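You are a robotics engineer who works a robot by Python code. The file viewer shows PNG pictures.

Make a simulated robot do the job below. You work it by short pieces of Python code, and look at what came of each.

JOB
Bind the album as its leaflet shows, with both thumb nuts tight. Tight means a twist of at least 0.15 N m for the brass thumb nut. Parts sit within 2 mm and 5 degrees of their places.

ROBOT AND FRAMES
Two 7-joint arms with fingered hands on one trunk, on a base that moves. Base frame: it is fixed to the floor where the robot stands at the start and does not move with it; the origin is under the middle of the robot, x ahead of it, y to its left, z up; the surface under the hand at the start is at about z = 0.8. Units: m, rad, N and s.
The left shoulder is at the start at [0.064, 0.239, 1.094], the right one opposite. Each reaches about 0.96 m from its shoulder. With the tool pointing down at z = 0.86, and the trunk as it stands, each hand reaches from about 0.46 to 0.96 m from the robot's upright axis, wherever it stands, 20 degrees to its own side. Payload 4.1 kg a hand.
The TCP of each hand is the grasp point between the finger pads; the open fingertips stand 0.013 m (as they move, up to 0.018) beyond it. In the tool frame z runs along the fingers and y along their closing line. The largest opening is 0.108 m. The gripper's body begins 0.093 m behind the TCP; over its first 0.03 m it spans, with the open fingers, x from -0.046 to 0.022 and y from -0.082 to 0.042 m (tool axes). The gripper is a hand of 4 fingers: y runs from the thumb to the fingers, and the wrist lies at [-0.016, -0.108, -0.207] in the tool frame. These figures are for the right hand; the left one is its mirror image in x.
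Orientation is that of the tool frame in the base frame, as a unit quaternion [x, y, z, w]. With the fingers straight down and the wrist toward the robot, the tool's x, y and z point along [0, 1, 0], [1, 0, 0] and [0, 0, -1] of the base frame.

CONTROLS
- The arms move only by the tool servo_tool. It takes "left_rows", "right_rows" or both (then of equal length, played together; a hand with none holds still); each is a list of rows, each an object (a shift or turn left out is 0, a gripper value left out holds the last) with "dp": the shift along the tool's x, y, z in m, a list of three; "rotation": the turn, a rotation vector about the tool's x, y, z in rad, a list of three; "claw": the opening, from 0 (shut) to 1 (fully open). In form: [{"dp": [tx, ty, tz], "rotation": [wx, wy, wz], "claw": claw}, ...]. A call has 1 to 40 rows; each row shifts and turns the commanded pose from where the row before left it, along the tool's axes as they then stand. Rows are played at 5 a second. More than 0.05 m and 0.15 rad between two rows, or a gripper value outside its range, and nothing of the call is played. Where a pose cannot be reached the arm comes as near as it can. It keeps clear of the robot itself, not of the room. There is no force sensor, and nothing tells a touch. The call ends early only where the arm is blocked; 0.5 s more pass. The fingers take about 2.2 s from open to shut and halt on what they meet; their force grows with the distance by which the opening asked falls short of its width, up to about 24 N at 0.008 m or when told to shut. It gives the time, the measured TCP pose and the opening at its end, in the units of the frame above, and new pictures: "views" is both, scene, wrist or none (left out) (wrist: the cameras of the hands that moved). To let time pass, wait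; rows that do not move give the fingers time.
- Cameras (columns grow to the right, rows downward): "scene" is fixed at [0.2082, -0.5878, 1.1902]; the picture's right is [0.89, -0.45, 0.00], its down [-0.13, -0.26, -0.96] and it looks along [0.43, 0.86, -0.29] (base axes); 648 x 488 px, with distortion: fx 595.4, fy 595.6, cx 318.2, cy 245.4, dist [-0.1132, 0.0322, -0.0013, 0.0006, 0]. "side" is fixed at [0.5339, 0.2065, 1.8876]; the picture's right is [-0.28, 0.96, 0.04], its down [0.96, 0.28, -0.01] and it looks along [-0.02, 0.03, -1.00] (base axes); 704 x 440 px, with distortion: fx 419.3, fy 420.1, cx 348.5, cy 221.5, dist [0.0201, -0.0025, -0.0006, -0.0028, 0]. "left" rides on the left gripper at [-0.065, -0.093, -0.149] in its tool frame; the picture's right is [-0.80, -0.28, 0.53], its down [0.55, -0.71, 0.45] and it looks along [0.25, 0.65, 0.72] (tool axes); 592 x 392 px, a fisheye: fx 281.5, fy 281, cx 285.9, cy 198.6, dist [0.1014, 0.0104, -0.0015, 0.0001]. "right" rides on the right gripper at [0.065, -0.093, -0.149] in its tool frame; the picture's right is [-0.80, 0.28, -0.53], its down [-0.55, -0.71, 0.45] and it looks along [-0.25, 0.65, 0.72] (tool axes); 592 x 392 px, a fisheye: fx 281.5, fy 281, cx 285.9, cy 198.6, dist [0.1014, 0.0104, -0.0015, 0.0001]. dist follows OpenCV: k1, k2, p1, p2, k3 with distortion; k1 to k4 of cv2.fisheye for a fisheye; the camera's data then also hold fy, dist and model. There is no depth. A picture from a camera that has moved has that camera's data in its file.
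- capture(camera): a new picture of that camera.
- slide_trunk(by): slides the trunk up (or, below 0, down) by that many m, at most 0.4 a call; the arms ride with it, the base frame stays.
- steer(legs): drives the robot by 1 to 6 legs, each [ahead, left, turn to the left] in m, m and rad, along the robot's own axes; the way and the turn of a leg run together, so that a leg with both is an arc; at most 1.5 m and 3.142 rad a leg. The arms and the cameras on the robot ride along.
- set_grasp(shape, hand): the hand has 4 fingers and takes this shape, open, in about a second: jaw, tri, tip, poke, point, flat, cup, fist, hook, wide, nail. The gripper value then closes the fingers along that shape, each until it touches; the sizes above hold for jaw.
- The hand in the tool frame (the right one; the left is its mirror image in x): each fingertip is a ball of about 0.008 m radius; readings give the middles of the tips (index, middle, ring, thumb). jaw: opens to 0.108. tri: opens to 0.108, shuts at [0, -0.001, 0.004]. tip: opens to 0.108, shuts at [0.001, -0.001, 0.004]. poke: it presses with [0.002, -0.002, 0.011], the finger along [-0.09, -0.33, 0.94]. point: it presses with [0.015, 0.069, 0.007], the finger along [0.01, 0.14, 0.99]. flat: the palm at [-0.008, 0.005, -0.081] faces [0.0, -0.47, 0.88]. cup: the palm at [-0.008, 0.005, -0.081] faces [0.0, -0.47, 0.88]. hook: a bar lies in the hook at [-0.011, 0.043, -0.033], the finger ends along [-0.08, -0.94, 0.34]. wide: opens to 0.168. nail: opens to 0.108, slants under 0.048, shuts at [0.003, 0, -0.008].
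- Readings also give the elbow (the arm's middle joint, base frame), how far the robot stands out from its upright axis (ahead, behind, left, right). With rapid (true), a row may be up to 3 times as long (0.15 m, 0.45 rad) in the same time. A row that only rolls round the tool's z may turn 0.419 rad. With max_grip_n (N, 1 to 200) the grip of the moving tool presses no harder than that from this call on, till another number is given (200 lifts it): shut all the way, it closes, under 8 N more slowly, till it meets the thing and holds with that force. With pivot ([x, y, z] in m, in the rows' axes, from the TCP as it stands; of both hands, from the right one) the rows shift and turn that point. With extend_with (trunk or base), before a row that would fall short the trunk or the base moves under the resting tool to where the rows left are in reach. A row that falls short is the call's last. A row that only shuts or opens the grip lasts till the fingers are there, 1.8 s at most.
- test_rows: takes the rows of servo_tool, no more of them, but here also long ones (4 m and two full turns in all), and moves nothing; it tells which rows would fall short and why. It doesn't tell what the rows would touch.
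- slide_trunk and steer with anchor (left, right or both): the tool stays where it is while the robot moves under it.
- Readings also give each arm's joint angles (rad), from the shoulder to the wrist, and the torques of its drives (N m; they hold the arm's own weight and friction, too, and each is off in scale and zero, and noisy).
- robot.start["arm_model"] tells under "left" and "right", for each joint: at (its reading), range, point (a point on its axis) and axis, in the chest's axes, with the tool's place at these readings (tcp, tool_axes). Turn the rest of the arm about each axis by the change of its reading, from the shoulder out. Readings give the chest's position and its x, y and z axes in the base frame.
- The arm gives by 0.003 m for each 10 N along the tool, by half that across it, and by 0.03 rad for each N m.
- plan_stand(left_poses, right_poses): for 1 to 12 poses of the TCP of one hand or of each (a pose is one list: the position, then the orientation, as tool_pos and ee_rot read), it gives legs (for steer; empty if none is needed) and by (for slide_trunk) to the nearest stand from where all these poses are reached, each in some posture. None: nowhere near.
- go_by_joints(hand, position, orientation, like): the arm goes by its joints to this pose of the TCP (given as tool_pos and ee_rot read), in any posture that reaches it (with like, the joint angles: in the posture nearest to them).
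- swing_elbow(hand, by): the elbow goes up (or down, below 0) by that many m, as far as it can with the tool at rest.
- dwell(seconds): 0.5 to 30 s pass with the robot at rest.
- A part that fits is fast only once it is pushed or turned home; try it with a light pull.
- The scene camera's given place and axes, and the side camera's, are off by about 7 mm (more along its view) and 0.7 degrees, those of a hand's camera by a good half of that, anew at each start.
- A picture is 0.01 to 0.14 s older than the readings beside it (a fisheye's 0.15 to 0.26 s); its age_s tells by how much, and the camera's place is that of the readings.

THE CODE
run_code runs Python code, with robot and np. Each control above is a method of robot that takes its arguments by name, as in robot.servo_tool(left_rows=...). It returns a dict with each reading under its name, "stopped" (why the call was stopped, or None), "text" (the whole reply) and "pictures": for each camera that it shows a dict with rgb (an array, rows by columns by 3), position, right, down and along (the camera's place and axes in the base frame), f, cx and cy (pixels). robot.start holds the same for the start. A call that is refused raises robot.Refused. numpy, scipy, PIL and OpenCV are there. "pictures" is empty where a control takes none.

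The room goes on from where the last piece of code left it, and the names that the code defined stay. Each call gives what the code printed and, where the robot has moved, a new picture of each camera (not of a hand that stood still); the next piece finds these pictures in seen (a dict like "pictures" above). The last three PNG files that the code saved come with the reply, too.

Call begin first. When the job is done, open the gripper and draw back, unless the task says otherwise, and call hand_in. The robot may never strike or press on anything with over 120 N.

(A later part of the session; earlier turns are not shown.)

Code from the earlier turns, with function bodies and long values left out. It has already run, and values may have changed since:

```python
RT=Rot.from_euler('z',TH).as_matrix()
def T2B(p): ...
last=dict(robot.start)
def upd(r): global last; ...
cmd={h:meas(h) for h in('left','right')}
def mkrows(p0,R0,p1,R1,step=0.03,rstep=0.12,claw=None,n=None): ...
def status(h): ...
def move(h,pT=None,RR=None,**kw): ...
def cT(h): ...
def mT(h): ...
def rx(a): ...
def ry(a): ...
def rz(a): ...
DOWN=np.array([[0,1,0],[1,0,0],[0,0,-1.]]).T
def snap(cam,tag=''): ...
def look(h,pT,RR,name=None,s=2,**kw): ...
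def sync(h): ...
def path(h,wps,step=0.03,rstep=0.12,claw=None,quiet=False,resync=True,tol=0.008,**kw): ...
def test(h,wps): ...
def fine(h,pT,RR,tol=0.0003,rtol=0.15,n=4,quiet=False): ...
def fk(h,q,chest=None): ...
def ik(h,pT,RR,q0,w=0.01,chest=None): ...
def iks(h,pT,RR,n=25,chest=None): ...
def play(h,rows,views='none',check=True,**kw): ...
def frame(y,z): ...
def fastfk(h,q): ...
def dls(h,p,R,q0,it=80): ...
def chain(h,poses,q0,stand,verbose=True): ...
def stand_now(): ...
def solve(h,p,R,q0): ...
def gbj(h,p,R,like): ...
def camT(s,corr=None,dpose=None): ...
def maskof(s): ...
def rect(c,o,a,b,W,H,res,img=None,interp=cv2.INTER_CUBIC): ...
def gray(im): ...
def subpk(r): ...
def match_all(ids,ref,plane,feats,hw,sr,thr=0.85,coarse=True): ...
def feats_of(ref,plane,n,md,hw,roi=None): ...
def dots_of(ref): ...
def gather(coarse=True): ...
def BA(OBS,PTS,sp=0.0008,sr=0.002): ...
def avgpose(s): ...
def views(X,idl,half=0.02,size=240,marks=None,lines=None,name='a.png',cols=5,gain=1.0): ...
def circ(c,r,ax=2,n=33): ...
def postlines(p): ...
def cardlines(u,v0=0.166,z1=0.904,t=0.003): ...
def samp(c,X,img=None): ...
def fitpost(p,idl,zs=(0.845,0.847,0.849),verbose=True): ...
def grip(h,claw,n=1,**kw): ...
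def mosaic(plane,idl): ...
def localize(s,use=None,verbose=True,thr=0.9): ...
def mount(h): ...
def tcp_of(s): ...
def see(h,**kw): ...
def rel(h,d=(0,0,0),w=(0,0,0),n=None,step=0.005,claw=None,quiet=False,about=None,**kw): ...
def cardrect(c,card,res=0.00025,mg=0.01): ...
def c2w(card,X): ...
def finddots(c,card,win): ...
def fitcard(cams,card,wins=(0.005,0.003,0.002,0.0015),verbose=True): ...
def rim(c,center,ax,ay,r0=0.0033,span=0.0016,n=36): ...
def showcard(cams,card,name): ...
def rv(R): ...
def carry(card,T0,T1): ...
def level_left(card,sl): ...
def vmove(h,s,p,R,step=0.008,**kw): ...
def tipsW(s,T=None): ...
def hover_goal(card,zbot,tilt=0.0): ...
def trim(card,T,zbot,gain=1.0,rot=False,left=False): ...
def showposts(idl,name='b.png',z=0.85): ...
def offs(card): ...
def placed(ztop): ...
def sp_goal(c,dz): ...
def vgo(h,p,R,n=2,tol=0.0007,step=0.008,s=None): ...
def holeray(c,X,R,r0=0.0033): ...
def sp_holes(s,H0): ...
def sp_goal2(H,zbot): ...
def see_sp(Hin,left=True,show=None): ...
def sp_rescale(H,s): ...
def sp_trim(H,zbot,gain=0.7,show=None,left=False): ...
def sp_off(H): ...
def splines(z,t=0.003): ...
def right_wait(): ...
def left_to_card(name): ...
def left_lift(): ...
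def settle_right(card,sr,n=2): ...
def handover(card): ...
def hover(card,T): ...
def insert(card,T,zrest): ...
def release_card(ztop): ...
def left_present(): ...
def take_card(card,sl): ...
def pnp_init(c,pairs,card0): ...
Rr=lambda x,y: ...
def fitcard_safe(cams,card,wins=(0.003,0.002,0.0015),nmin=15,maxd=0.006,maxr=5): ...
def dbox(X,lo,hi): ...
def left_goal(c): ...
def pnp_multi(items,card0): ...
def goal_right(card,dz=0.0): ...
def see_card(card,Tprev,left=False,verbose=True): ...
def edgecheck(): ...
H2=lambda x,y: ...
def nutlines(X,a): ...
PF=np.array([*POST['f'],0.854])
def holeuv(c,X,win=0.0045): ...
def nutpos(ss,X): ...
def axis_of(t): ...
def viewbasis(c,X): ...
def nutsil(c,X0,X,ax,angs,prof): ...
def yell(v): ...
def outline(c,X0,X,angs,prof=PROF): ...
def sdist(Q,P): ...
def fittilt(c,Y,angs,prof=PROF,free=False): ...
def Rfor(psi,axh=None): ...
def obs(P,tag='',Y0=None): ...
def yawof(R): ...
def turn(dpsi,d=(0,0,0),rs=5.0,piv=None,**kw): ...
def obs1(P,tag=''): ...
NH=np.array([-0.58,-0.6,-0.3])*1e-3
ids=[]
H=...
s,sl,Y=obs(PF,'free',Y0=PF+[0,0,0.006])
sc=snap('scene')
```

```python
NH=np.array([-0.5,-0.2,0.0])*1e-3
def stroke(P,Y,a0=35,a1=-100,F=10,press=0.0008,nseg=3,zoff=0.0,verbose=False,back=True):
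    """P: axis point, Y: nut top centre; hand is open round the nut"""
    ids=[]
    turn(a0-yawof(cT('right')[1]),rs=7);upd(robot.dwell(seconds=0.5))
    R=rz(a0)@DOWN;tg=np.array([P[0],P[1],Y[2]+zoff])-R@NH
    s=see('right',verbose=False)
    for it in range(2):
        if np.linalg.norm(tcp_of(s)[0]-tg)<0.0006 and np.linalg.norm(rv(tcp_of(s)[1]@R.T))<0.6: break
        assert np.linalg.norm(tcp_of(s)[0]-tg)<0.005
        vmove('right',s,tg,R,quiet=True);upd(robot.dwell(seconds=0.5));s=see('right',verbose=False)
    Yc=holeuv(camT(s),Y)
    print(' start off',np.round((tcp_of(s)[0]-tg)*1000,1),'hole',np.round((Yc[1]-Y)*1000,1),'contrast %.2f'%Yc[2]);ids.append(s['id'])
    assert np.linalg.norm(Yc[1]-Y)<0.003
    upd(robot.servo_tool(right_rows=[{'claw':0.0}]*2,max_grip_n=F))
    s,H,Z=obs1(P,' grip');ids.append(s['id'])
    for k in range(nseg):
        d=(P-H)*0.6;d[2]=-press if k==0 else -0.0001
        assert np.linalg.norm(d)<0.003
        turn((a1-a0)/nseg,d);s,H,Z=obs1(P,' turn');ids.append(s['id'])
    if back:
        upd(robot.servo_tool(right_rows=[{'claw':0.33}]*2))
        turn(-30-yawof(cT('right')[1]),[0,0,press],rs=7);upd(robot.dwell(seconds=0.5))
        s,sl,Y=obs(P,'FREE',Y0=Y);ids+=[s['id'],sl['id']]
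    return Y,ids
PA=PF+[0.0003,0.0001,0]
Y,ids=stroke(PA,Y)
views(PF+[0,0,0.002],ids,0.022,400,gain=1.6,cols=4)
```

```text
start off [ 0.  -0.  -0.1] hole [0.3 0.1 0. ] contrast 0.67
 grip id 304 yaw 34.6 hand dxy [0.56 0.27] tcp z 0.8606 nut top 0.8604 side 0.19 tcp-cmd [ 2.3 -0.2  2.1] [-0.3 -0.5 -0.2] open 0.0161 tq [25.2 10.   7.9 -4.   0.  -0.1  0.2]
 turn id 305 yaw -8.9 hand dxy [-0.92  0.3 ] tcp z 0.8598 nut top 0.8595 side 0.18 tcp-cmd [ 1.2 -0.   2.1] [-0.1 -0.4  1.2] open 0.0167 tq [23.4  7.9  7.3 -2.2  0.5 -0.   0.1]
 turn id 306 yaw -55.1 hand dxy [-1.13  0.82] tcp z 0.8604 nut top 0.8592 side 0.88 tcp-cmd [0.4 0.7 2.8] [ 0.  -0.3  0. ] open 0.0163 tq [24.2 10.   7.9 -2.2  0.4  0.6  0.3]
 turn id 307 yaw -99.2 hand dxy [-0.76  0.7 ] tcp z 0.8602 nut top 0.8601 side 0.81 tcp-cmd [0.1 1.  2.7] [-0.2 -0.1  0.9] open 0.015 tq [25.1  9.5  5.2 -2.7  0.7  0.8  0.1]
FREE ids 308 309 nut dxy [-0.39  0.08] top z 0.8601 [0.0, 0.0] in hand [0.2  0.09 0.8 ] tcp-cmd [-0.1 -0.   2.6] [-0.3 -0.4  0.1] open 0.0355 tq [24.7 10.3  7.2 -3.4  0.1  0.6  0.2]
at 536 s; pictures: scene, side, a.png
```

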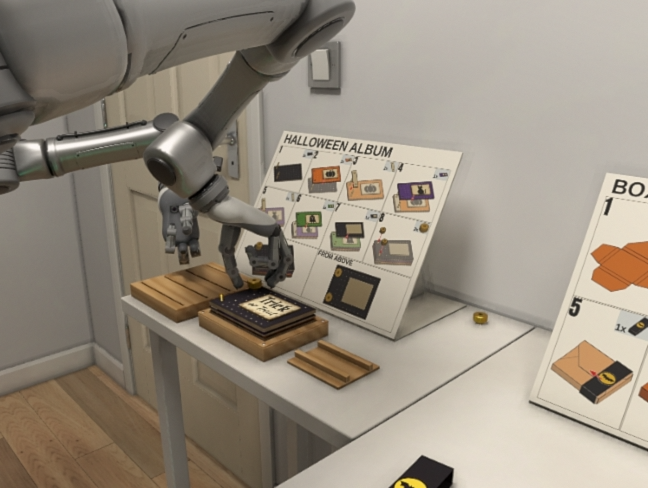

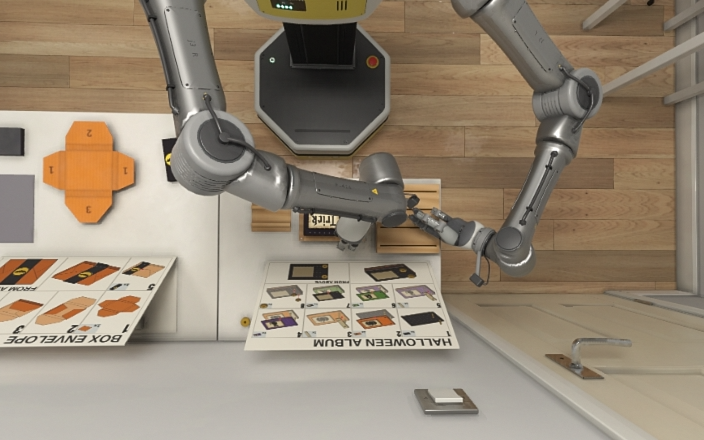

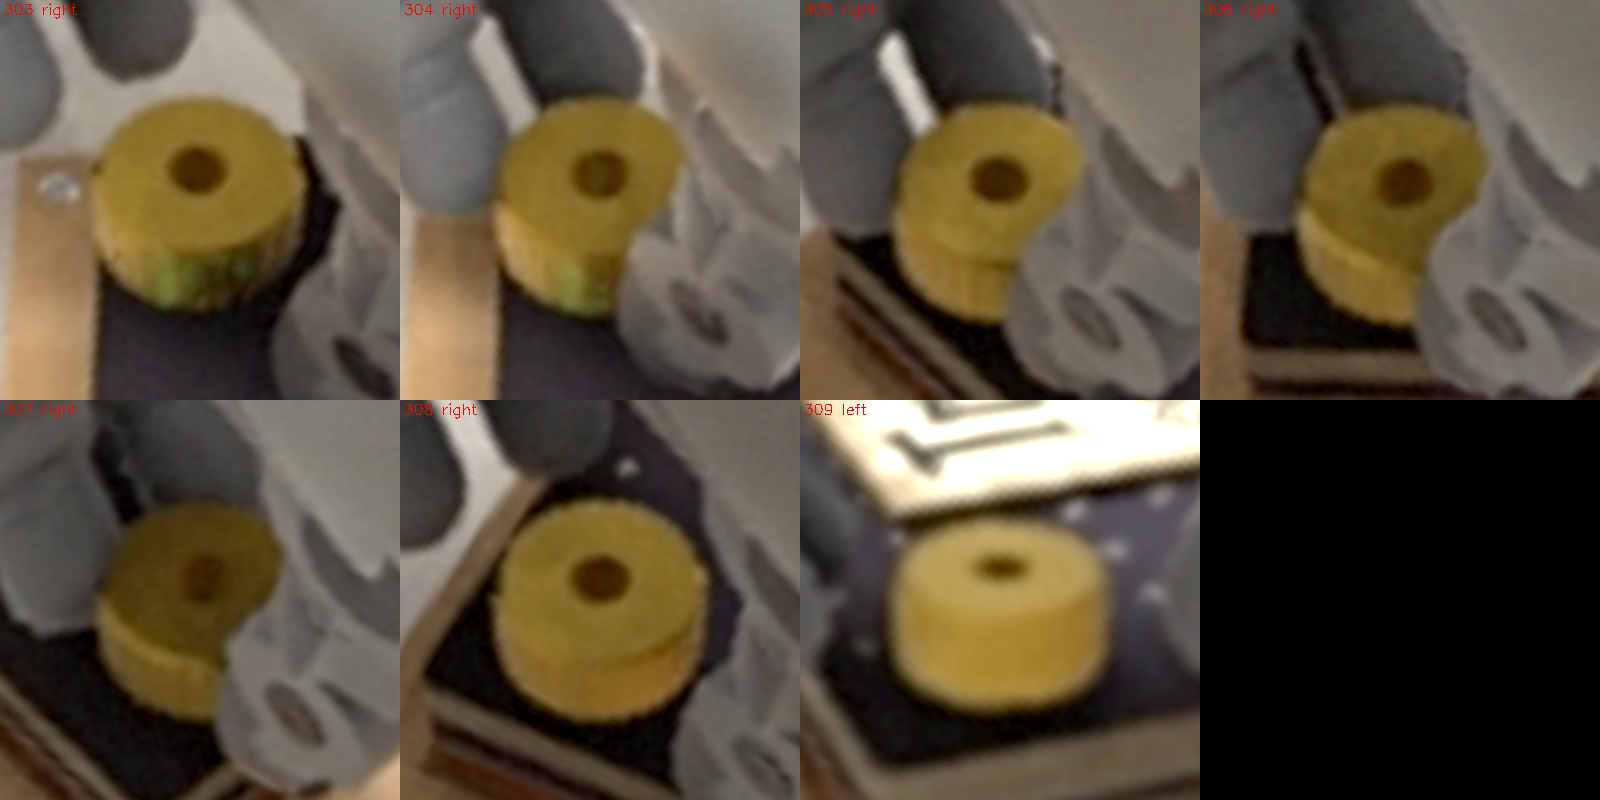

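```python
PA=PF.copy();allids=[]
for k in range(3):
    Y,ids=stroke(PA,Y);allids+=ids[-2:]
sc=snap('scene')
views(PF+[0,0,0.002],allids,0.022,400,gain=1.6,cols=6)
views([0.54,0.04,0.84],[253,allids[-1]],0.09,700,name='b.png',gain=1.2)
```

```text
start off [-0.1 -0.1  0.3] hole [ 0.3 -0.1  0. ] contrast 0.72
 grip id 312 yaw 35.2 hand dxy [-0.12  0.09] tcp z 0.8601 nut top 0.8599 side 0.16 tcp-cmd [ 1.1 -0.   1.9] [-0.3 -0.5  0.3] open 0.016 tq [25.6  9.4  8.1 -3.1  0.4 -0.2  0.1]
 turn id 313 yaw -10.1 hand dxy [-1.42  0.15] tcp z 0.8604 nut top 0.8596 side 0.32 tcp-cmd [-0.3  0.1  3. ] [-0.1 -0.2  0.1] open 0.0156 tq [24.2  7.6  8.2 -2.   0.8  0.3  0.2]
 turn id 314 yaw -55.0 hand dxy [-1.18  1.04] tcp z 0.8598 nut top 0.8591 side 0.50 tcp-cmd [-0.9  1.   2.5] [-0.3 -0.2  0.2] open 0.0159 tq [22.9  9.1  6.4 -2.4  0.7  0.6  0.1]
 turn id 315 yaw -100.0 hand dxy [-0.4   0.99] tcp z 0.8602 nut top 0.8590 side 0.61 tcp-cmd [-0.8  1.6  3. ] [-0.3 -0.2  0.2] open 0.0153 tq [26.1  9.3  6.2 -3.2  0.6  0.6  0.2]
FREE ids 316 317 nut dxy [0.05 0.35] top z 0.8596 [0.1, 0.1] in hand [0.08 0.44 0.68] tcp-cmd [-1.2  0.8  2.3] [-0.5 -0.4 -0.1] open 0.0353 tq [24.  10.2  7.5 -3.1  0.2  0.6  0.3]
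 start off [-0.2 -0.4 -0.2] hole [0.3 0.  0. ] contrast 0.73
 grip id 320 yaw 35.3 hand dxy [-0.16 -0.35] tcp z 0.8591 nut top 0.8599 side 0.29 tcp-cmd [-0.3  0.6  2. ] [-0.1 -0.8  0.2] open 0.0169 tq [25.6  9.6  8.3 -3.   0.2 -0.1  0.1]
 turn id 321 yaw -9.9 hand dxy [-0.87  0.42] tcp z 0.8590 nut top 0.8589 side 0.07 tcp-cmd [-1.1  1.2  2.8] [-0.  -0.1 -0. ] open 0.0157 tq [23.8  9.9  7.9 -2.6  0.3  0.5  0.2]
 turn id 322 yaw -54.8 hand dxy [-0.26 -0.32] tcp z 0.8586 nut top 0.8600 side 0.09 tcp-cmd [-1.1  0.7  2.5] [-0.1 -0.2  0. ] open 0.0158 tq [24.5 10.   7.3 -3.   0.2  0.4  0.2]
 turn id 323 yaw -98.7 hand dxy [-0.5   1.37] tcp z 0.8591 nut top 0.8591 side 0.86 tcp-cmd [-1.4  2.2  3.1] [-0.2 -0.1  1.1] open 0.0158 tq [25.2  8.8  6.2 -3.3  0.7  1.   0.2]
FREE ids 324 325 nut dxy [-0.32  0.43] top z 0.8593 [0.1, 0.0] in hand [-0.54  0.16  0.16] tcp-cmd [-1.6  1.5  2.6] [-0.1 -0.5  0.3] open 0.0364 tq [24.1 10.1  7.4 -3.4  0.1  0.6  0.2]
 start off [-0.1 -0.1 -0.1] hole [ 0.2 -0.1 -0. ] contrast 0.71
 grip id 328 yaw 35.0 hand dxy [0.17 0.04] tcp z 0.8591 nut top 0.8591 side 0.20 tcp-cmd [-1.1  1.4  3.1] [-0.  -0.6  0.1] open 0.014 tq [25.   8.8  7.7 -2.4  0.5 -0.   0.2]
 turn id 329 yaw -10.0 hand dxy [-0.66 -0.79] tcp z 0.8588 nut top 0.8593 side 0.69 tcp-cmd [-1.8  0.6  3.5] [-0.2 -0.5  0.1] open 0.015 tq [23.5  7.4  7.6 -1.7  1.   0.2  0.1]
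 turn id 330 yaw -54.1 hand dxy [-0.98 -0.38] tcp z 0.8590 nut top 0.8594 side 0.62 tcp-cmd [-2.5  0.6  3.9] [-0.2 -0.3  1. ] open 0.0134 tq [24.5  7.9  7.6 -1.8  0.9  0.5  0.1]
 turn id 331 yaw -99.9 hand dxy [-0.6   0.99] tcp z 0.8589 nut top 0.8587 side 0.81 tcp-cmd [-2.7  1.7  3.8] [-0.3 -0.5  0.2] open 0.0147 tq [24.9  7.5  6.2 -2.6  0.8  0.1  0.2]
FREE ids 332 333 nut dxy [-0.32  0.29] top z 0.8588 [0.1, 0.0] in hand [-0.35  0.8   0.14] tcp-cmd [-3.4  1.4  3.1] [-0.6 -0.4  0.2] open 0.037 tq [23.8  9.9  7.5 -3.4  0.1  0.6  0.3]
at 588 s; pictures: scene, side, b.png
```

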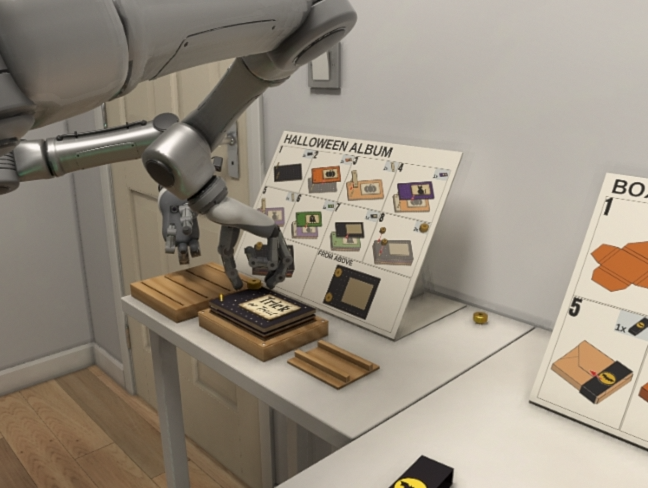

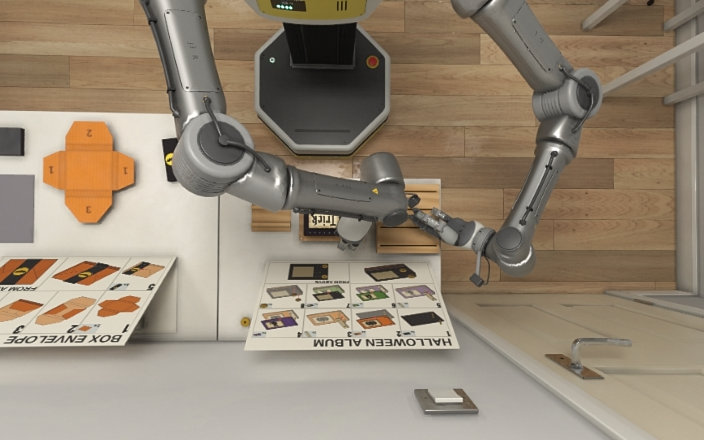

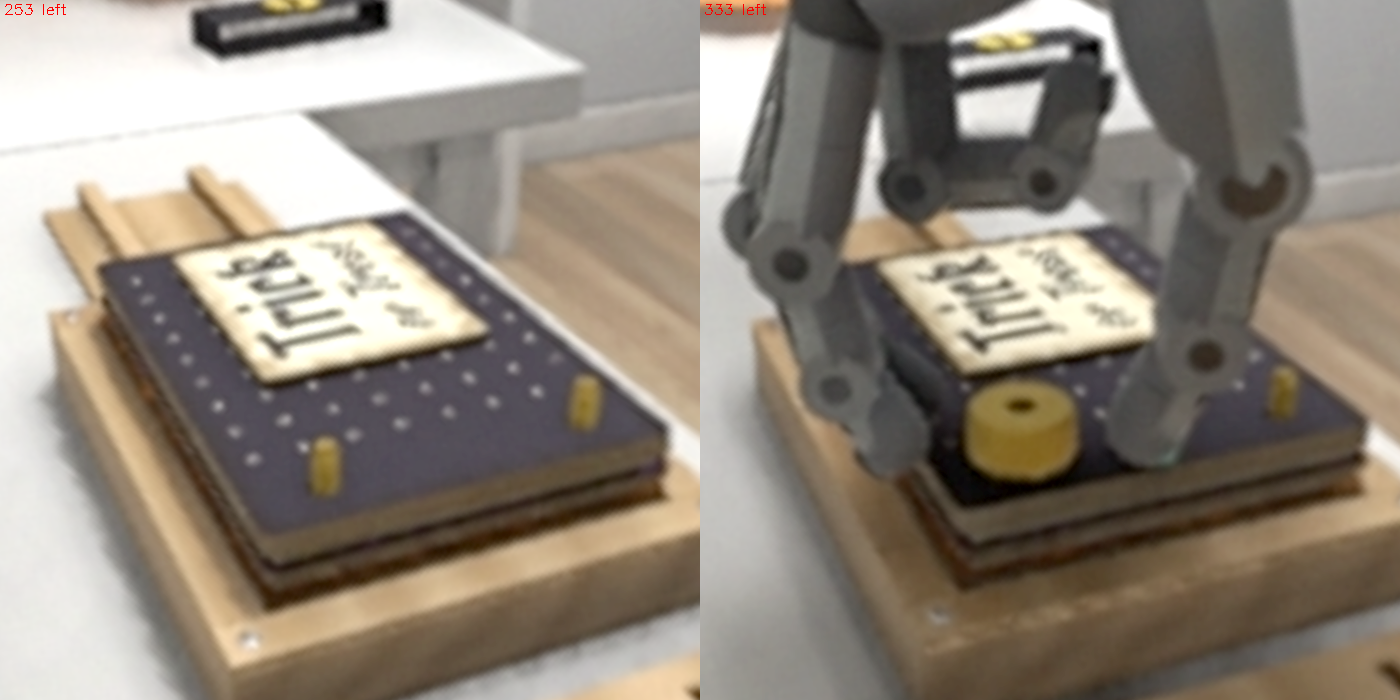

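```python
TQ=[]
def obs1(P,tag=''):
    s=see('right',verbose=False);p,R=tcp_of(s);c=camT(s);uv,Y,con=holeuv(c,p+R@NH);pc,Rc=cT('right')
    d=Y-c['position'];t=((P-c['position'])[:2]@d[:2])/(d[:2]@d[:2]);Z=c['position']+t*d
    tq=np.array(last['right_joint torques']);TQ.append((s['id'],tag,yawof(R),tq,np.array(last['right_joint angles'])))
    print(tag,s['id'],'yaw %.1f'%yawof(R),'dxy',np.round((p+R@NH-P)[:2]*1000,1),'z %.4f'%p[2],'nut %.4f'%Z[2],'side %.1f'%(1000*np.linalg.norm((Z-P)[:2])),'rot',np.round(rv(R@Rc.T),2),'tq',tq[4:],'tips',np.round(np.array(last['right_fingertips'])[[0,1,3]]*1000,1).tolist())
    return s,p+R@NH,Z
_turn=turn
def turn(*a,**k):
    r=_turn(*a,**k);upd(robot.dwell(seconds=0.5));return r
PA=PF+[-0.0002,0.0003,0]
allids=[]
for k in range(2):
    Y,ids=stroke(PA,Y,press=0.0003);allids+=ids
views(PF+[0,0,0.002],allids,0.022,280,gain=1.6,cols=7)
```

```text
start off [-0.1 -0.4  0.1] hole [ 0.3  0.  -0. ] contrast 0.75
 grip 336 yaw 34.8 dxy [-0.1 -0.2] z 0.8589 nut 0.8591 side 0.0 rot [-0.38 -0.7  -0.16] tq [ 0.1  -0.18  0.28] tips [[8.6, 14.0, 4.4], [-8.7, 15.3, 4.1], [-0.1, -17.3, 2.6]]
 turn 337 yaw -9.9 dxy [-0.9  0.2] z 0.8588 nut 0.8585 side 0.1 rot [-0.6  -0.66  0.08] tq [-0.2   0.26  0.28] tips [[10.1, 13.3, 4.0], [-10.0, 13.9, 3.2], [-0.1, -17.3, 2.6]]
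 turn 338 yaw -54.7 dxy [-0.9  0.8] z 0.8591 nut 0.8583 side 0.3 rot [-0.44 -0.27  0.31] tq [0.44 0.74 0.2 ] tips [[10.1, 13.3, 4.0], [-9.6, 13.6, 4.9], [-0.1, -17.3, 2.6]]
 turn 339 yaw -99.8 dxy [-0.4  0.6] z 0.8591 nut 0.8581 side 0.1 rot [-0.4  -0.42  0.15] tq [0.75 0.98 0.11] tips [[9.9, 13.2, 3.8], [-9.6, 13.6, 4.9], [-0.1, -17.3, 2.6]]
FREE ids 340 341 nut dxy [-0.03 -0.05] top z 0.8587 [0.0, 0.0] in hand [-0.35  0.9   0.25] tcp-cmd [-4.5  1.8  3.3] [-0.6 -0.4 -0.2] open 0.0349 tq [25.   9.7  7.  -2.9  0.1  0.5  0.2]
 start off [-0.3 -0.1 -0.4] hole [ 0.2 -0.2  0. ] contrast 0.74
 grip 344 yaw 35.4 dxy [-0.2 -0.6] z 0.8584 nut 0.8592 side 0.8 rot [-0.63 -0.82  0.25] tq [ 0.24 -0.04  0.2 ] tips [[10.2, 12.9, 4.2], [-10.3, 15.0, 5.0], [-0.1, -16.5, 3.5]]
 turn 345 yaw -9.7 dxy [-0.3  1. ] z 0.8593 nut 0.8590 side 0.3 rot [-0.52 -0.31  0.14] tq [0.04 0.53 0.25] tips [[9.2, 13.0, 4.1], [-8.3, 15.1, 5.4], [0.3, -18.6, 3.1]]
 turn 346 yaw -54.9 dxy [0.2 1. ] z 0.8586 nut 0.8585 side 0.3 rot [-0.71 -0.28 -0.08] tq [0.72 0.75 0.15] tips [[8.9, 13.2, 4.4], [-8.3, 15.1, 5.4], [0.3, -18.6, 3.1]]
 turn 347 yaw -99.8 dxy [1.  0.9] z 0.8591 nut 0.8590 side 0.6 rot [-0.64 -0.32  0.1 ] tq [0.71 0.58 0.17] tips [[9.8, 13.1, 3.8], [-8.3, 15.1, 5.4], [-0.1, -17.3, 3.6]]
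FREE ids 348 349 nut dxy [-0.2   0.21] top z 0.8583 [0.0, 0.0] in hand [-0.05  0.18  0.19] tcp-cmd [-5.3  2.   3.3] [-0.6 -0.8 -0.1] open 0.0355 tq [24.6 10.   7.6 -3.3  0.1  0.6  0.3]
at 628 s; pictures: scene, side, a.png
```

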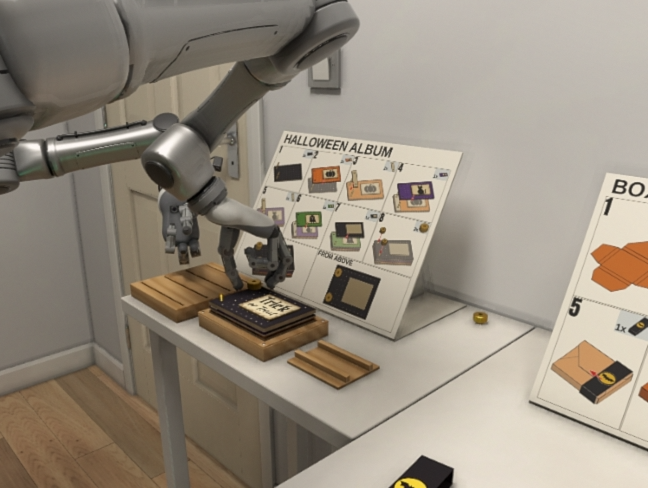

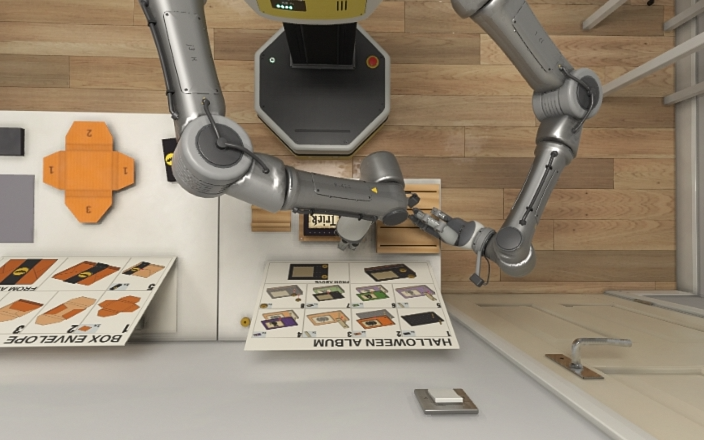

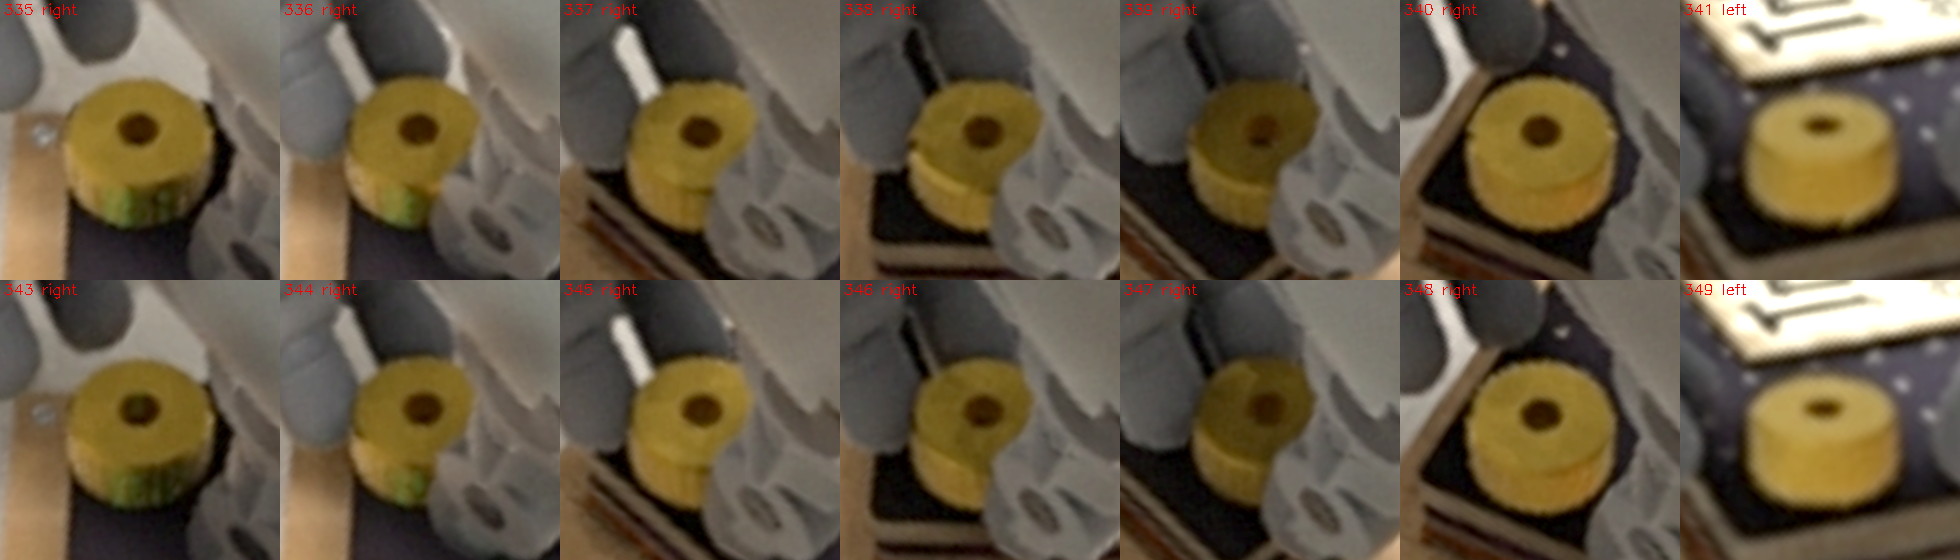

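```python
allids=[]
for k in range(2):
    Y,ids=stroke(PA,Y,press=0.0003);allids+=ids
views(PF+[0,0,0.002],allids,0.022,280,gain=1.6,cols=7)
```

```text
start off [-0.1  0.1  0.3] hole [ 0.3 -0.1  0. ] contrast 0.66
 grip 352 yaw 35.1 dxy [-0.   0.2] z 0.8583 nut 0.8583 side 0.0 rot [-0.55 -0.49  0.34] tq [ 0.07 -0.08  0.29] tips [[9.4, 13.6, 4.0], [-9.6, 14.8, 3.8], [-0.1, -16.6, 2.7]]
 turn 353 yaw -10.2 dxy [-1.2  0.1] z 0.8580 nut 0.8581 side 0.4 rot [-0.47 -0.46 -0.02] tq [0.76 0.01 0.15] tips [[9.4, 13.6, 4.0], [-9.6, 13.4, 4.2], [0.0, -16.7, 3.1]]
 turn 354 yaw -55.0 dxy [-0.8  0.4] z 0.8583 nut 0.8579 side 0.3 rot [-0.52 -0.32  0.15] tq [0.18 0.4  0.21] tips [[9.4, 12.5, 3.8], [-8.5, 13.9, 3.4], [0.0, -16.7, 3.1]]
 turn 355 yaw -99.9 dxy [-0.4  0.6] z 0.8583 nut 0.8578 side 0.4 rot [-0.52 -0.39  0.26] tq [0.55 1.03 0.18] tips [[9.4, 12.5, 3.8], [-10.2, 14.7, 4.1], [0.0, -16.7, 3.1]]
FREE ids 356 357 nut dxy [-0.19 -0.26] top z 0.8579 [0.1, 0.0] in hand [-1.41  0.7   0.23] tcp-cmd [-6.1  2.6  4.3] [-0.7 -0.5 -0.3] open 0.0361 tq [24.2  9.4  7.4 -3.   0.1  0.5  0.3]
 start off [-0.3  0.2 -0. ] hole [ 0.3 -0.1 -0. ] contrast 0.74
 grip 360 yaw 35.4 dxy [-0.2 -0. ] z 0.8573 nut 0.8582 side 0.2 rot [-0.64 -0.86  0.24] tq [ 0.3  -0.21  0.25] tips [[10.0, 12.5, 3.7], [-9.1, 13.9, 3.8], [0.3, -16.8, 3.5]]
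 turn 361 yaw -9.8 dxy [-0.   0.3] z 0.8577 nut 0.8583 side 0.1 rot [-0.39 -0.54  0.1 ] tq [0.15 0.31 0.25] tips [[10.0, 12.5, 3.7], [-9.1, 13.9, 3.8], [0.3, -16.8, 3.5]]
 turn 362 yaw -54.6 dxy [0.2 0.4] z 0.8579 nut 0.8582 side 0.1 rot [-0.54 -0.31  0.28] tq [0.24 0.67 0.3 ] tips [[10.0, 12.5, 3.7], [-9.7, 14.4, 4.1], [0.3, -16.8, 3.5]]
 turn 363 yaw -99.9 dxy [1.  0.5] z 0.8580 nut 0.8570 side 0.6 rot [-0.5  -0.21 -0.06] tq [0.22 0.37 0.35] tips [[10.0, 12.5, 3.7], [-9.1, 13.3, 3.6], [0.0, -16.1, 2.3]]
FREE ids 364 365 nut dxy [ 0.67 -0.13] top z 0.8577 [0.0, 0.0] in hand [-0.34  1.1   0.52] tcp-cmd [-6.7  2.5  4.4] [-0.7 -0.5 -0.1] open 0.0373 tq [24.5  9.7  7.7 -3.1  0.1  0.5  0.2]
at 669 s; pictures: scene, side, a.png
```

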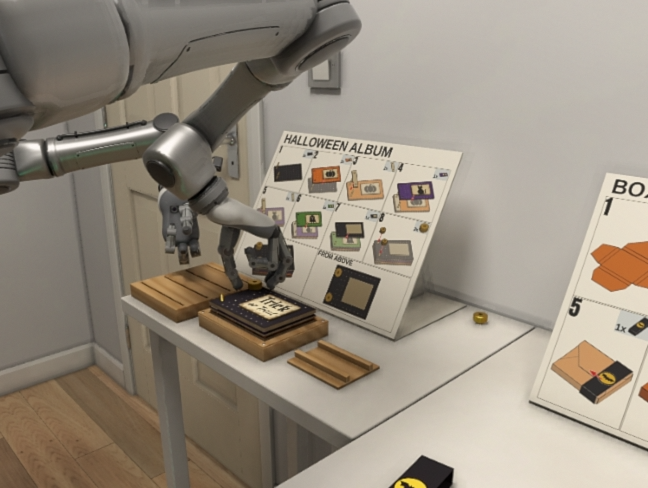

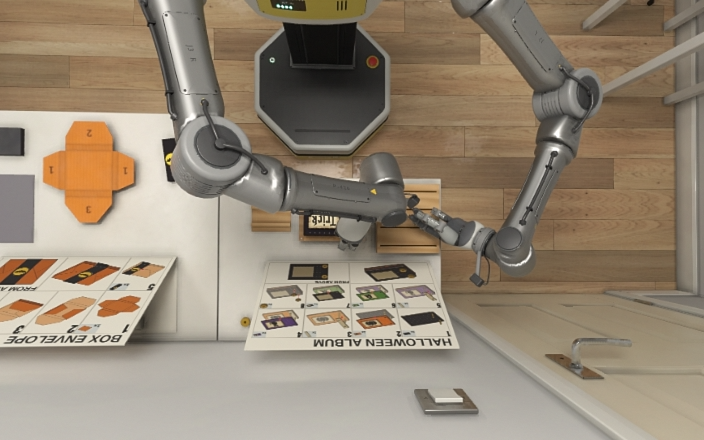

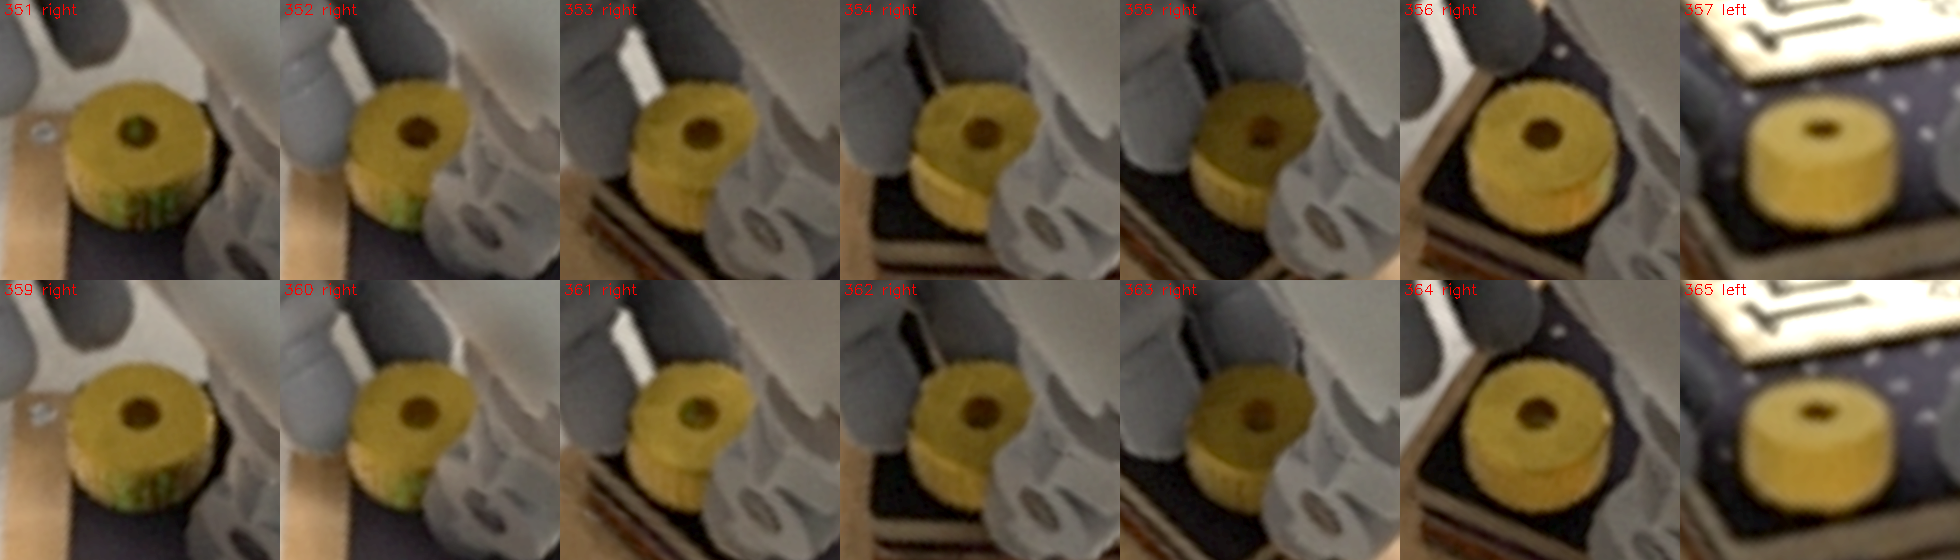

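```python
def tqs(n=6):
    T=[]
    for i in range(n):
        r=upd(robot.dwell(seconds=0.5));T.append(r['right_joint torques'])
    return np.array(T)
turn(20-yawof(cT('right')[1]),rs=7)
BASE={}
for k in range(5):
    _turn(-12,rs=3);T=tqs(4);a=round(yawof(cT('right')[1]));BASE[a]=T.mean(0);print(a,np.round(T.mean(0),3),T[:,6],T[:,4])
m=robot.start['arm_model']['right']
```

```text
8 [24.89   9.505  8.2   -2.843  0.028  0.21   0.198] [0.2  0.21 0.17 0.21] [-0.04  0.05  0.03  0.07]
-4 [24.572  9.778  7.97  -2.78   0.042  0.335  0.202] [0.16 0.19 0.19 0.27] [ 0.08 -0.01  0.07  0.03]
-16 [24.44   9.75   7.852 -2.918  0.038  0.435  0.218] [0.15 0.25 0.21 0.26] [0.05 0.07 0.01 0.02]
-28 [24.398  9.913  7.628 -3.042  0.122  0.532  0.22 ] [0.27 0.17 0.23 0.21] [0.16 0.15 0.09 0.09]
-40 [24.845  9.918  7.478 -2.735  0.165  0.568  0.215] [0.2  0.23 0.23 0.2 ] [0.2  0.17 0.16 0.13]
at 687 s; pictures: scene, right, side
```

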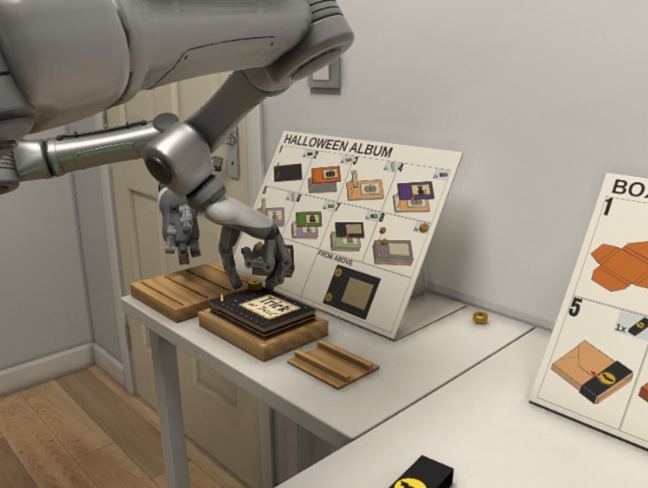

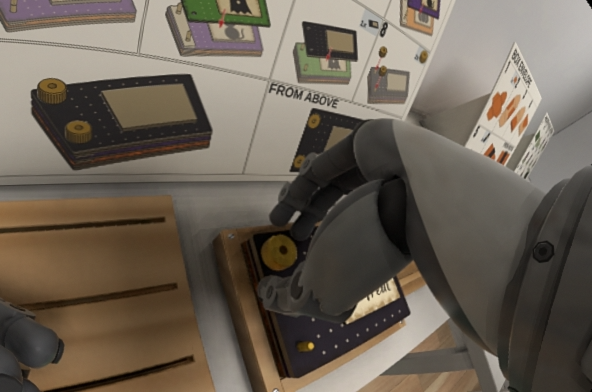

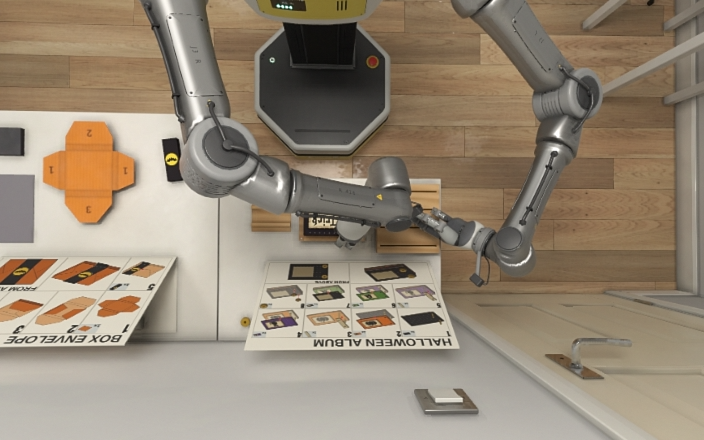

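```python
SIG=np.array([0.3,0.3,0.25,0.2,0.05,0.05,0.02])
def wrench(dt,q):
    p,R,pts,axs=fk('right',q);c=p+R@[0,0,0.004]
    J=np.array([np.r_[np.cross(a,c-x),a] for a,x in zip(axs,pts)])
    Pr=np.diag(1/np.array([10,10,10,0.08,0.08,2.]))
    A=np.vstack([J/SIG[:,None],Pr]);w=np.linalg.lstsq(A,np.r_[dt/SIG,np.zeros(6)],rcond=None)[0]
    return w,np.sqrt(np.linalg.inv(A.T@A)[5,5]),J
def align(P,Y,a0,zoff=0.0):
    turn(a0-yawof(cT('right')[1]),rs=7)
    R=rz(a0)@DOWN;tg=np.array([P[0],P[1],Y[2]+zoff])-R@NH
    s=see('right',verbose=False)
    for it in range(3):
        if np.linalg.norm(tcp_of(s)[0]-tg)<0.0005 and np.linalg.norm(rv(tcp_of(s)[1]@R.T))<0.6: break
        assert np.linalg.norm(tcp_of(s)[0]-tg)<0.005
        vmove('right',s,tg,R,quiet=True);upd(robot.dwell(seconds=0.5));s=see('right',verbose=False)
    Yc=holeuv(camT(s),Y);print(' start off',np.round((tcp_of(s)[0]-tg)*1000,1),'hole',np.round((Yc[1]-Y)*1000,1))
    assert np.linalg.norm(Yc[1]-Y)<0.003
    return s
def tighten(P,Y,F,BASE,stop=0.33):
    ids=[align(P,Y,20)['id']]
    upd(robot.servo_tool(right_rows=[{'claw':0.0}]*2,max_grip_n=F))
    s,H,Z=obs1(P,' grip');ids.append(s['id']);Ms=[]
    for a in sorted(BASE,reverse=True):
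        d=(P-H)*0.3;d[2]=0
        _turn(-12,d,rs=3);T=tqs(4);w,sd,J=wrench(T.mean(0)-BASE[a],np.array(last['right_joint angles']))
        s,H,Z=obs1(P,' turn');ids.append(s['id']);Ms.append(-w[5])
        print('     F',np.round(w[:3],1),'M',np.round(w[3:],3),'sd %.3f'%sd,'dtau7 %.3f'%(T.mean(0)-BASE[a])[6])
        if -w[5]>stop: break
    print('J7',np.round(J[6],3))
    upd(robot.servo_tool(right_rows=[{'claw':0.33}]*2))
    turn(-30-yawof(cT('right')[1]),rs=7)
    s,sl,Y=obs(P,'FREE',Y0=Y);ids+=[s['id'],sl['id']]
    return Y,ids,Ms
PA=np.r_[Y[:2],0.854]
Y,ids,Ms=tighten(PA,Y,16,BASE)
views(PF+[0,0,0.002],ids,0.022,380,gain=1.6,cols=5)
```

```text
start off [ 0.3  0.1 -0.4] hole [ 0.1 -0.2  0. ]
 grip 370 yaw 20.1 dxy [0.5 0.2] z 0.8575 nut 0.8569 side 0.6 rot [-0.55 -0.6   0.06] tq [0.   0.13 0.21] tips [[8.7, 12.6, 4.3], [-10.4, 13.5, 4.0], [-0.6, -18.0, 3.0]]
 turn 371 yaw 8.4 dxy [ 0.  -0.5] z 0.8572 nut 0.8576 side 0.7 rot [-0.43 -0.5   0.29] tq [0.28 0.48 0.2 ] tips [[9.0, 12.0, 4.8], [-9.8, 12.2, 3.4], [-0.7, -16.8, 2.7]]
     F [-0.8 -1.3 -0.6] M [ 0.013 -0.009 -0.04 ] sd 0.045 dtau7 -0.025
 turn 372 yaw -3.7 dxy [-0.4 -0.4] z 0.8574 nut 0.8572 side 1.0 rot [-0.31 -0.49  0.24] tq [0.08 0.24 0.36] tips [[9.8, 11.1, 3.6], [-8.2, 12.5, 4.9], [0.2, -18.3, 3.7]]
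     F [ 0.2  0.7 -0.2] M [ 0.009  0.005 -0.075] sd 0.046 dtau7 0.095
 turn 373 yaw -15.8 dxy [-0.3 -0.6] z 0.8571 nut 0.8575 side 0.9 rot [-0.43 -0.37  0.1 ] tq [0.17 0.55 0.24] tips [[8.8, 11.6, 4.2], [-9.6, 12.7, 4.2], [0.3, -16.9, 1.9]]
     F [-0.8 -0.8  0.6] M [ 0.018 -0.009 -0.004] sd 0.046 dtau7 -0.025
 turn 374 yaw -27.6 dxy [-0.6 -0. ] z 0.8570 nut 0.8568 side 0.6 rot [-0.44 -0.38  0.29] tq [0.2  0.66 0.25] tips [[9.4, 10.4, 4.6], [-9.6, 12.7, 4.2], [0.3, -16.9, 1.9]]
     F [-0.6 -0.3  0.6] M [ 0.011 -0.019  0.01 ] sd 0.046 dtau7 -0.015
 turn 375 yaw -39.6 dxy [-0.3  0. ] z 0.8576 nut 0.8571 side 0.5 rot [-0.53 -0.38  0.28] tq [0.01 0.43 0.28] tips [[9.4, 10.4, 4.6], [-9.0, 13.8, 3.7], [-0.9, -17.4, 2.8]]
     F [0.6 1.3 2.1] M [-0.001  0.015 -0.064] sd 0.047 dtau7 0.117
J7 [ 0.036  0.023  0.01   0.473 -0.381 -0.795]
FREE ids 376 377 nut dxy [-0.57  0.11] top z 0.8573 [0.1, 0.1] in hand [-0.34 -0.36  0.32] tcp-cmd [-7.7  1.4  4.4] [-0.4 -0.6  0.1] open 0.037 tq [24.   9.6  8.1 -3.1  0.2  0.6  0.2]
at 714 s; pictures: scene, right, side, a.png
```

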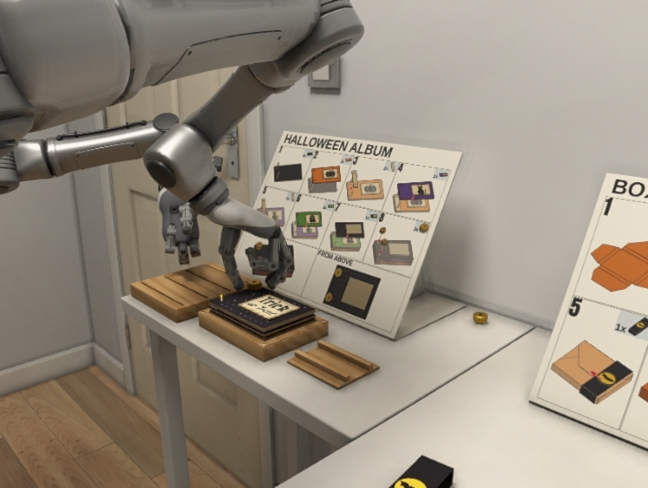

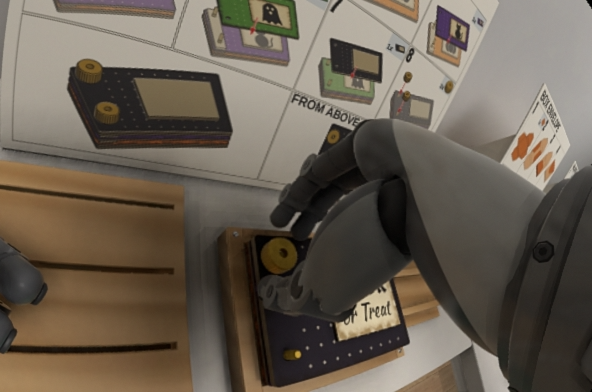

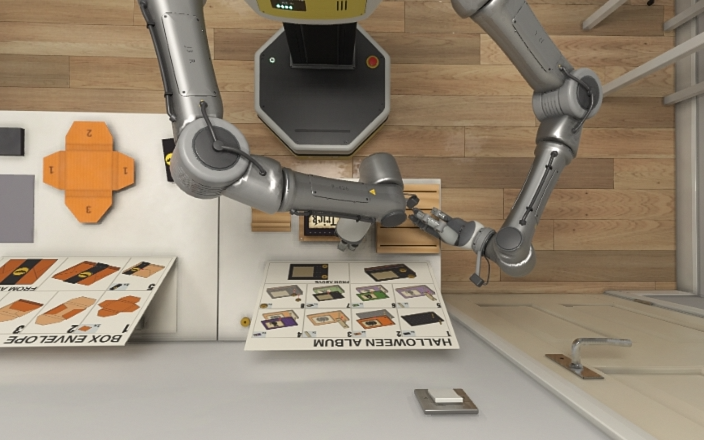

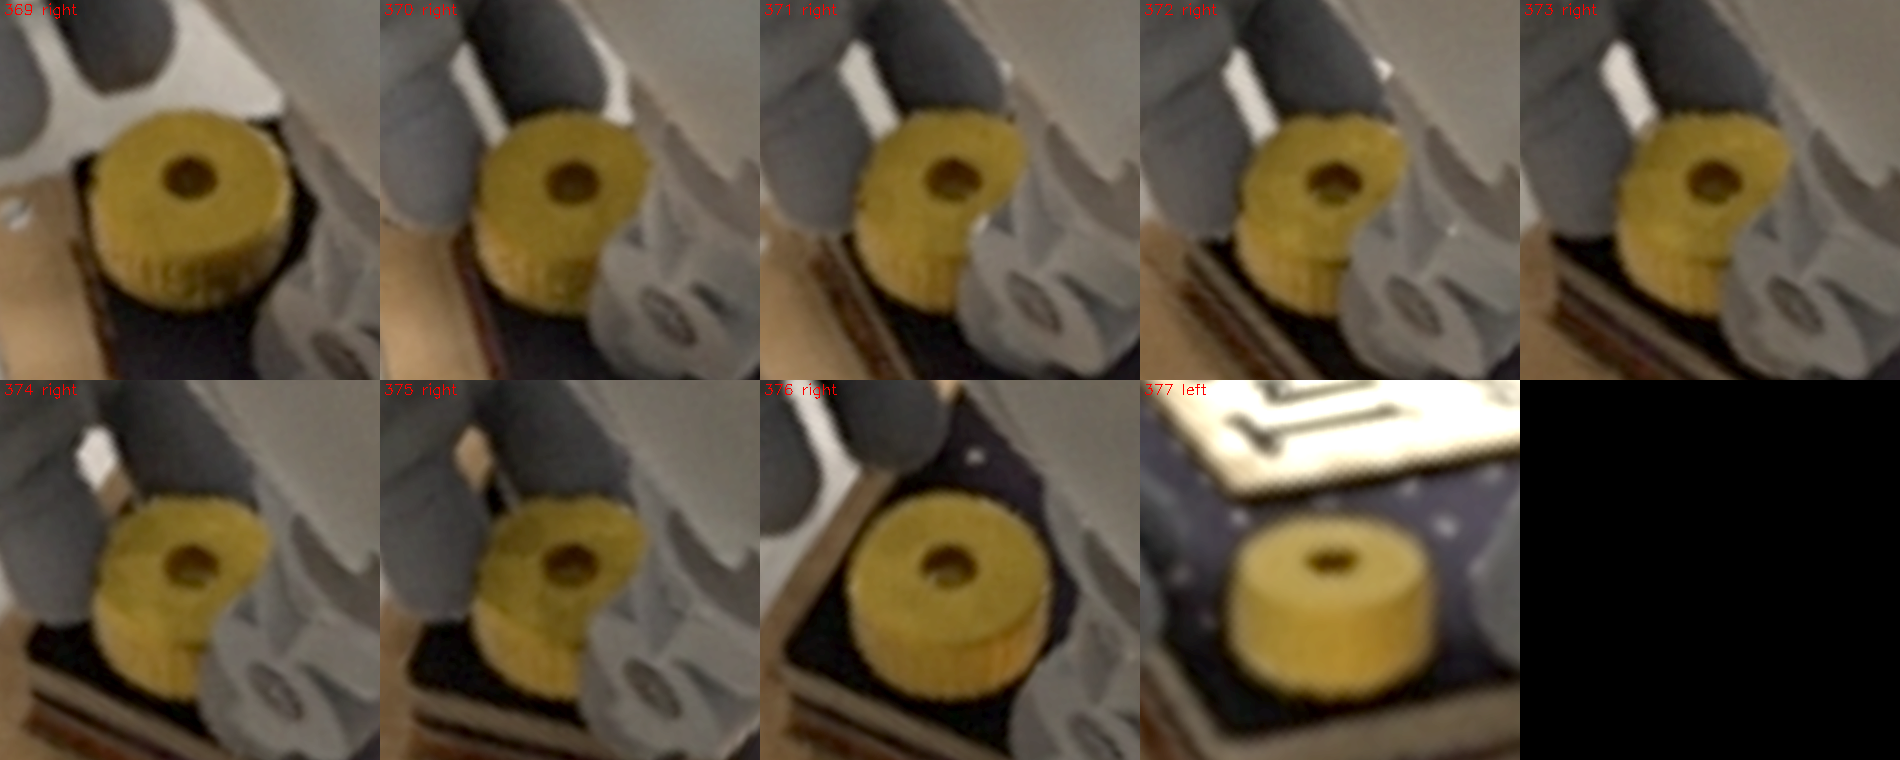

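```python
import io,contextlib
def quiet(f,*a,keep=('FREE','     F'),**k):
    b=io.StringIO()
    try:
        with contextlib.redirect_stdout(b): r=f(*a,**k)
    except BaseException:
        print(b.getvalue());raise
    print('\n'.join(l[:130] for l in b.getvalue().split('\n') if l.startswith(keep)));return r
PA=PF.copy()
for k in range(4):
    Y,ids,Ms=quiet(tighten,PA,Y,16,BASE)
    if max(Ms)>0.15: break
views(PF+[0,0,0.002],ids,0.022,380,gain=1.6,cols=5)
```

```text
F [-1.1  0.5  1. ] M [ 0.033 -0.047 -0.074] sd 0.044 dtau7 0.102
     F [0.2 1.1 1.5] M [-0.002 -0.004 -0.038] sd 0.045 dtau7 0.092
     F [-0.2  2.7  1.1] M [ 0.024  0.021 -0.023] sd 0.046 dtau7 0.130
     F [-0.8  2.3  1.4] M [ 0.012 -0.05  -0.042] sd 0.046 dtau7 0.118
     F [0.6 2.4 2. ] M [-0.026  0.025 -0.071] sd 0.046 dtau7 0.130
FREE ids 386 387 nut dxy [0.3  0.33] top z 0.8572 [0.0, 0.0] in hand [-0.67  0.94  0.75] tcp-cmd [-7.9  2.5  4.3] [-0.6 -0.4  0.2]
     F [-0.5 -0.3 -0.1] M [-0.005 -0.035 -0.056] sd 0.044 dtau7 0.022
     F [-0.6 -0.8  0.5] M [ 0.021 -0.029 -0.037] sd 0.045 dtau7 0.013
     F [-1.1 -0.4  0.3] M [ 0.004 -0.025 -0.086] sd 0.046 dtau7 0.043
     F [0.3 1.  1. ] M [ 0.063 -0.034 -0.036] sd 0.047 dtau7 0.125
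     F [-1.4 -0.7  0.5] M [-0.02  -0.039 -0.067] sd 0.047 dtau7 -0.003
FREE ids 398 399 nut dxy [-0.05 -0.48] top z 0.8571 [0.1, 0.1] in hand [-1.41  0.21  0.25] tcp-cmd [-7.6  2.   4. ] [-0.5 -0.9 -0.
     F [-1.2  1.4  0.1] M [ 0.012 -0.04  -0.103] sd 0.044 dtau7 0.140
     F [-1.6  1.3  0.3] M [ 0.008 -0.058 -0.138] sd 0.045 dtau7 0.152
     F [-2.2  2.5  0.5] M [ 0.028 -0.05  -0.08 ] sd 0.046 dtau7 0.135
     F [-2.7  2.3  0.6] M [-0.021 -0.07  -0.121] sd 0.047 dtau7 0.103
     F [0.8 2.2 2.2] M [ 0.006  0.011 -0.129] sd 0.047 dtau7 0.202
FREE ids 410 411 nut dxy [-0.25  0.23] top z 0.8569 [0.1, 0.1] in hand [ 0.32 -0.18 -0.06] tcp-cmd [-8.4  0.8  4.1] [-0.7 -0.5 -0.
     F [-2.1  2.7 -0.1] M [ 0.001 -0.092 -0.2  ] sd 0.045 dtau7 0.257
     F [0.5 1.2 0.5] M [-0.006 -0.057 -0.153] sd 0.046 dtau7 0.185
     F [0.6 1.4 0.5] M [-0.016 -0.049 -0.168] sd 0.046 dtau7 0.205
     F [-1.3  2.5  1.1] M [ 0.014 -0.058 -0.131] sd 0.047 dtau7 0.180
     F [0.7 2.2 0.4] M [-0.032 -0.025 -0.174] sd 0.048 dtau7 0.210
FREE ids 421 422 nut dxy [ 0.32 -0.18] top z 0.8569 [0.1, 0.0] in hand [-0.77  1.22  0.34] tcp-cmd [-8.8  1.9  4.3] [-0.6 -0.9 -0.
at 820 s; pictures: scene, side, a.png
```

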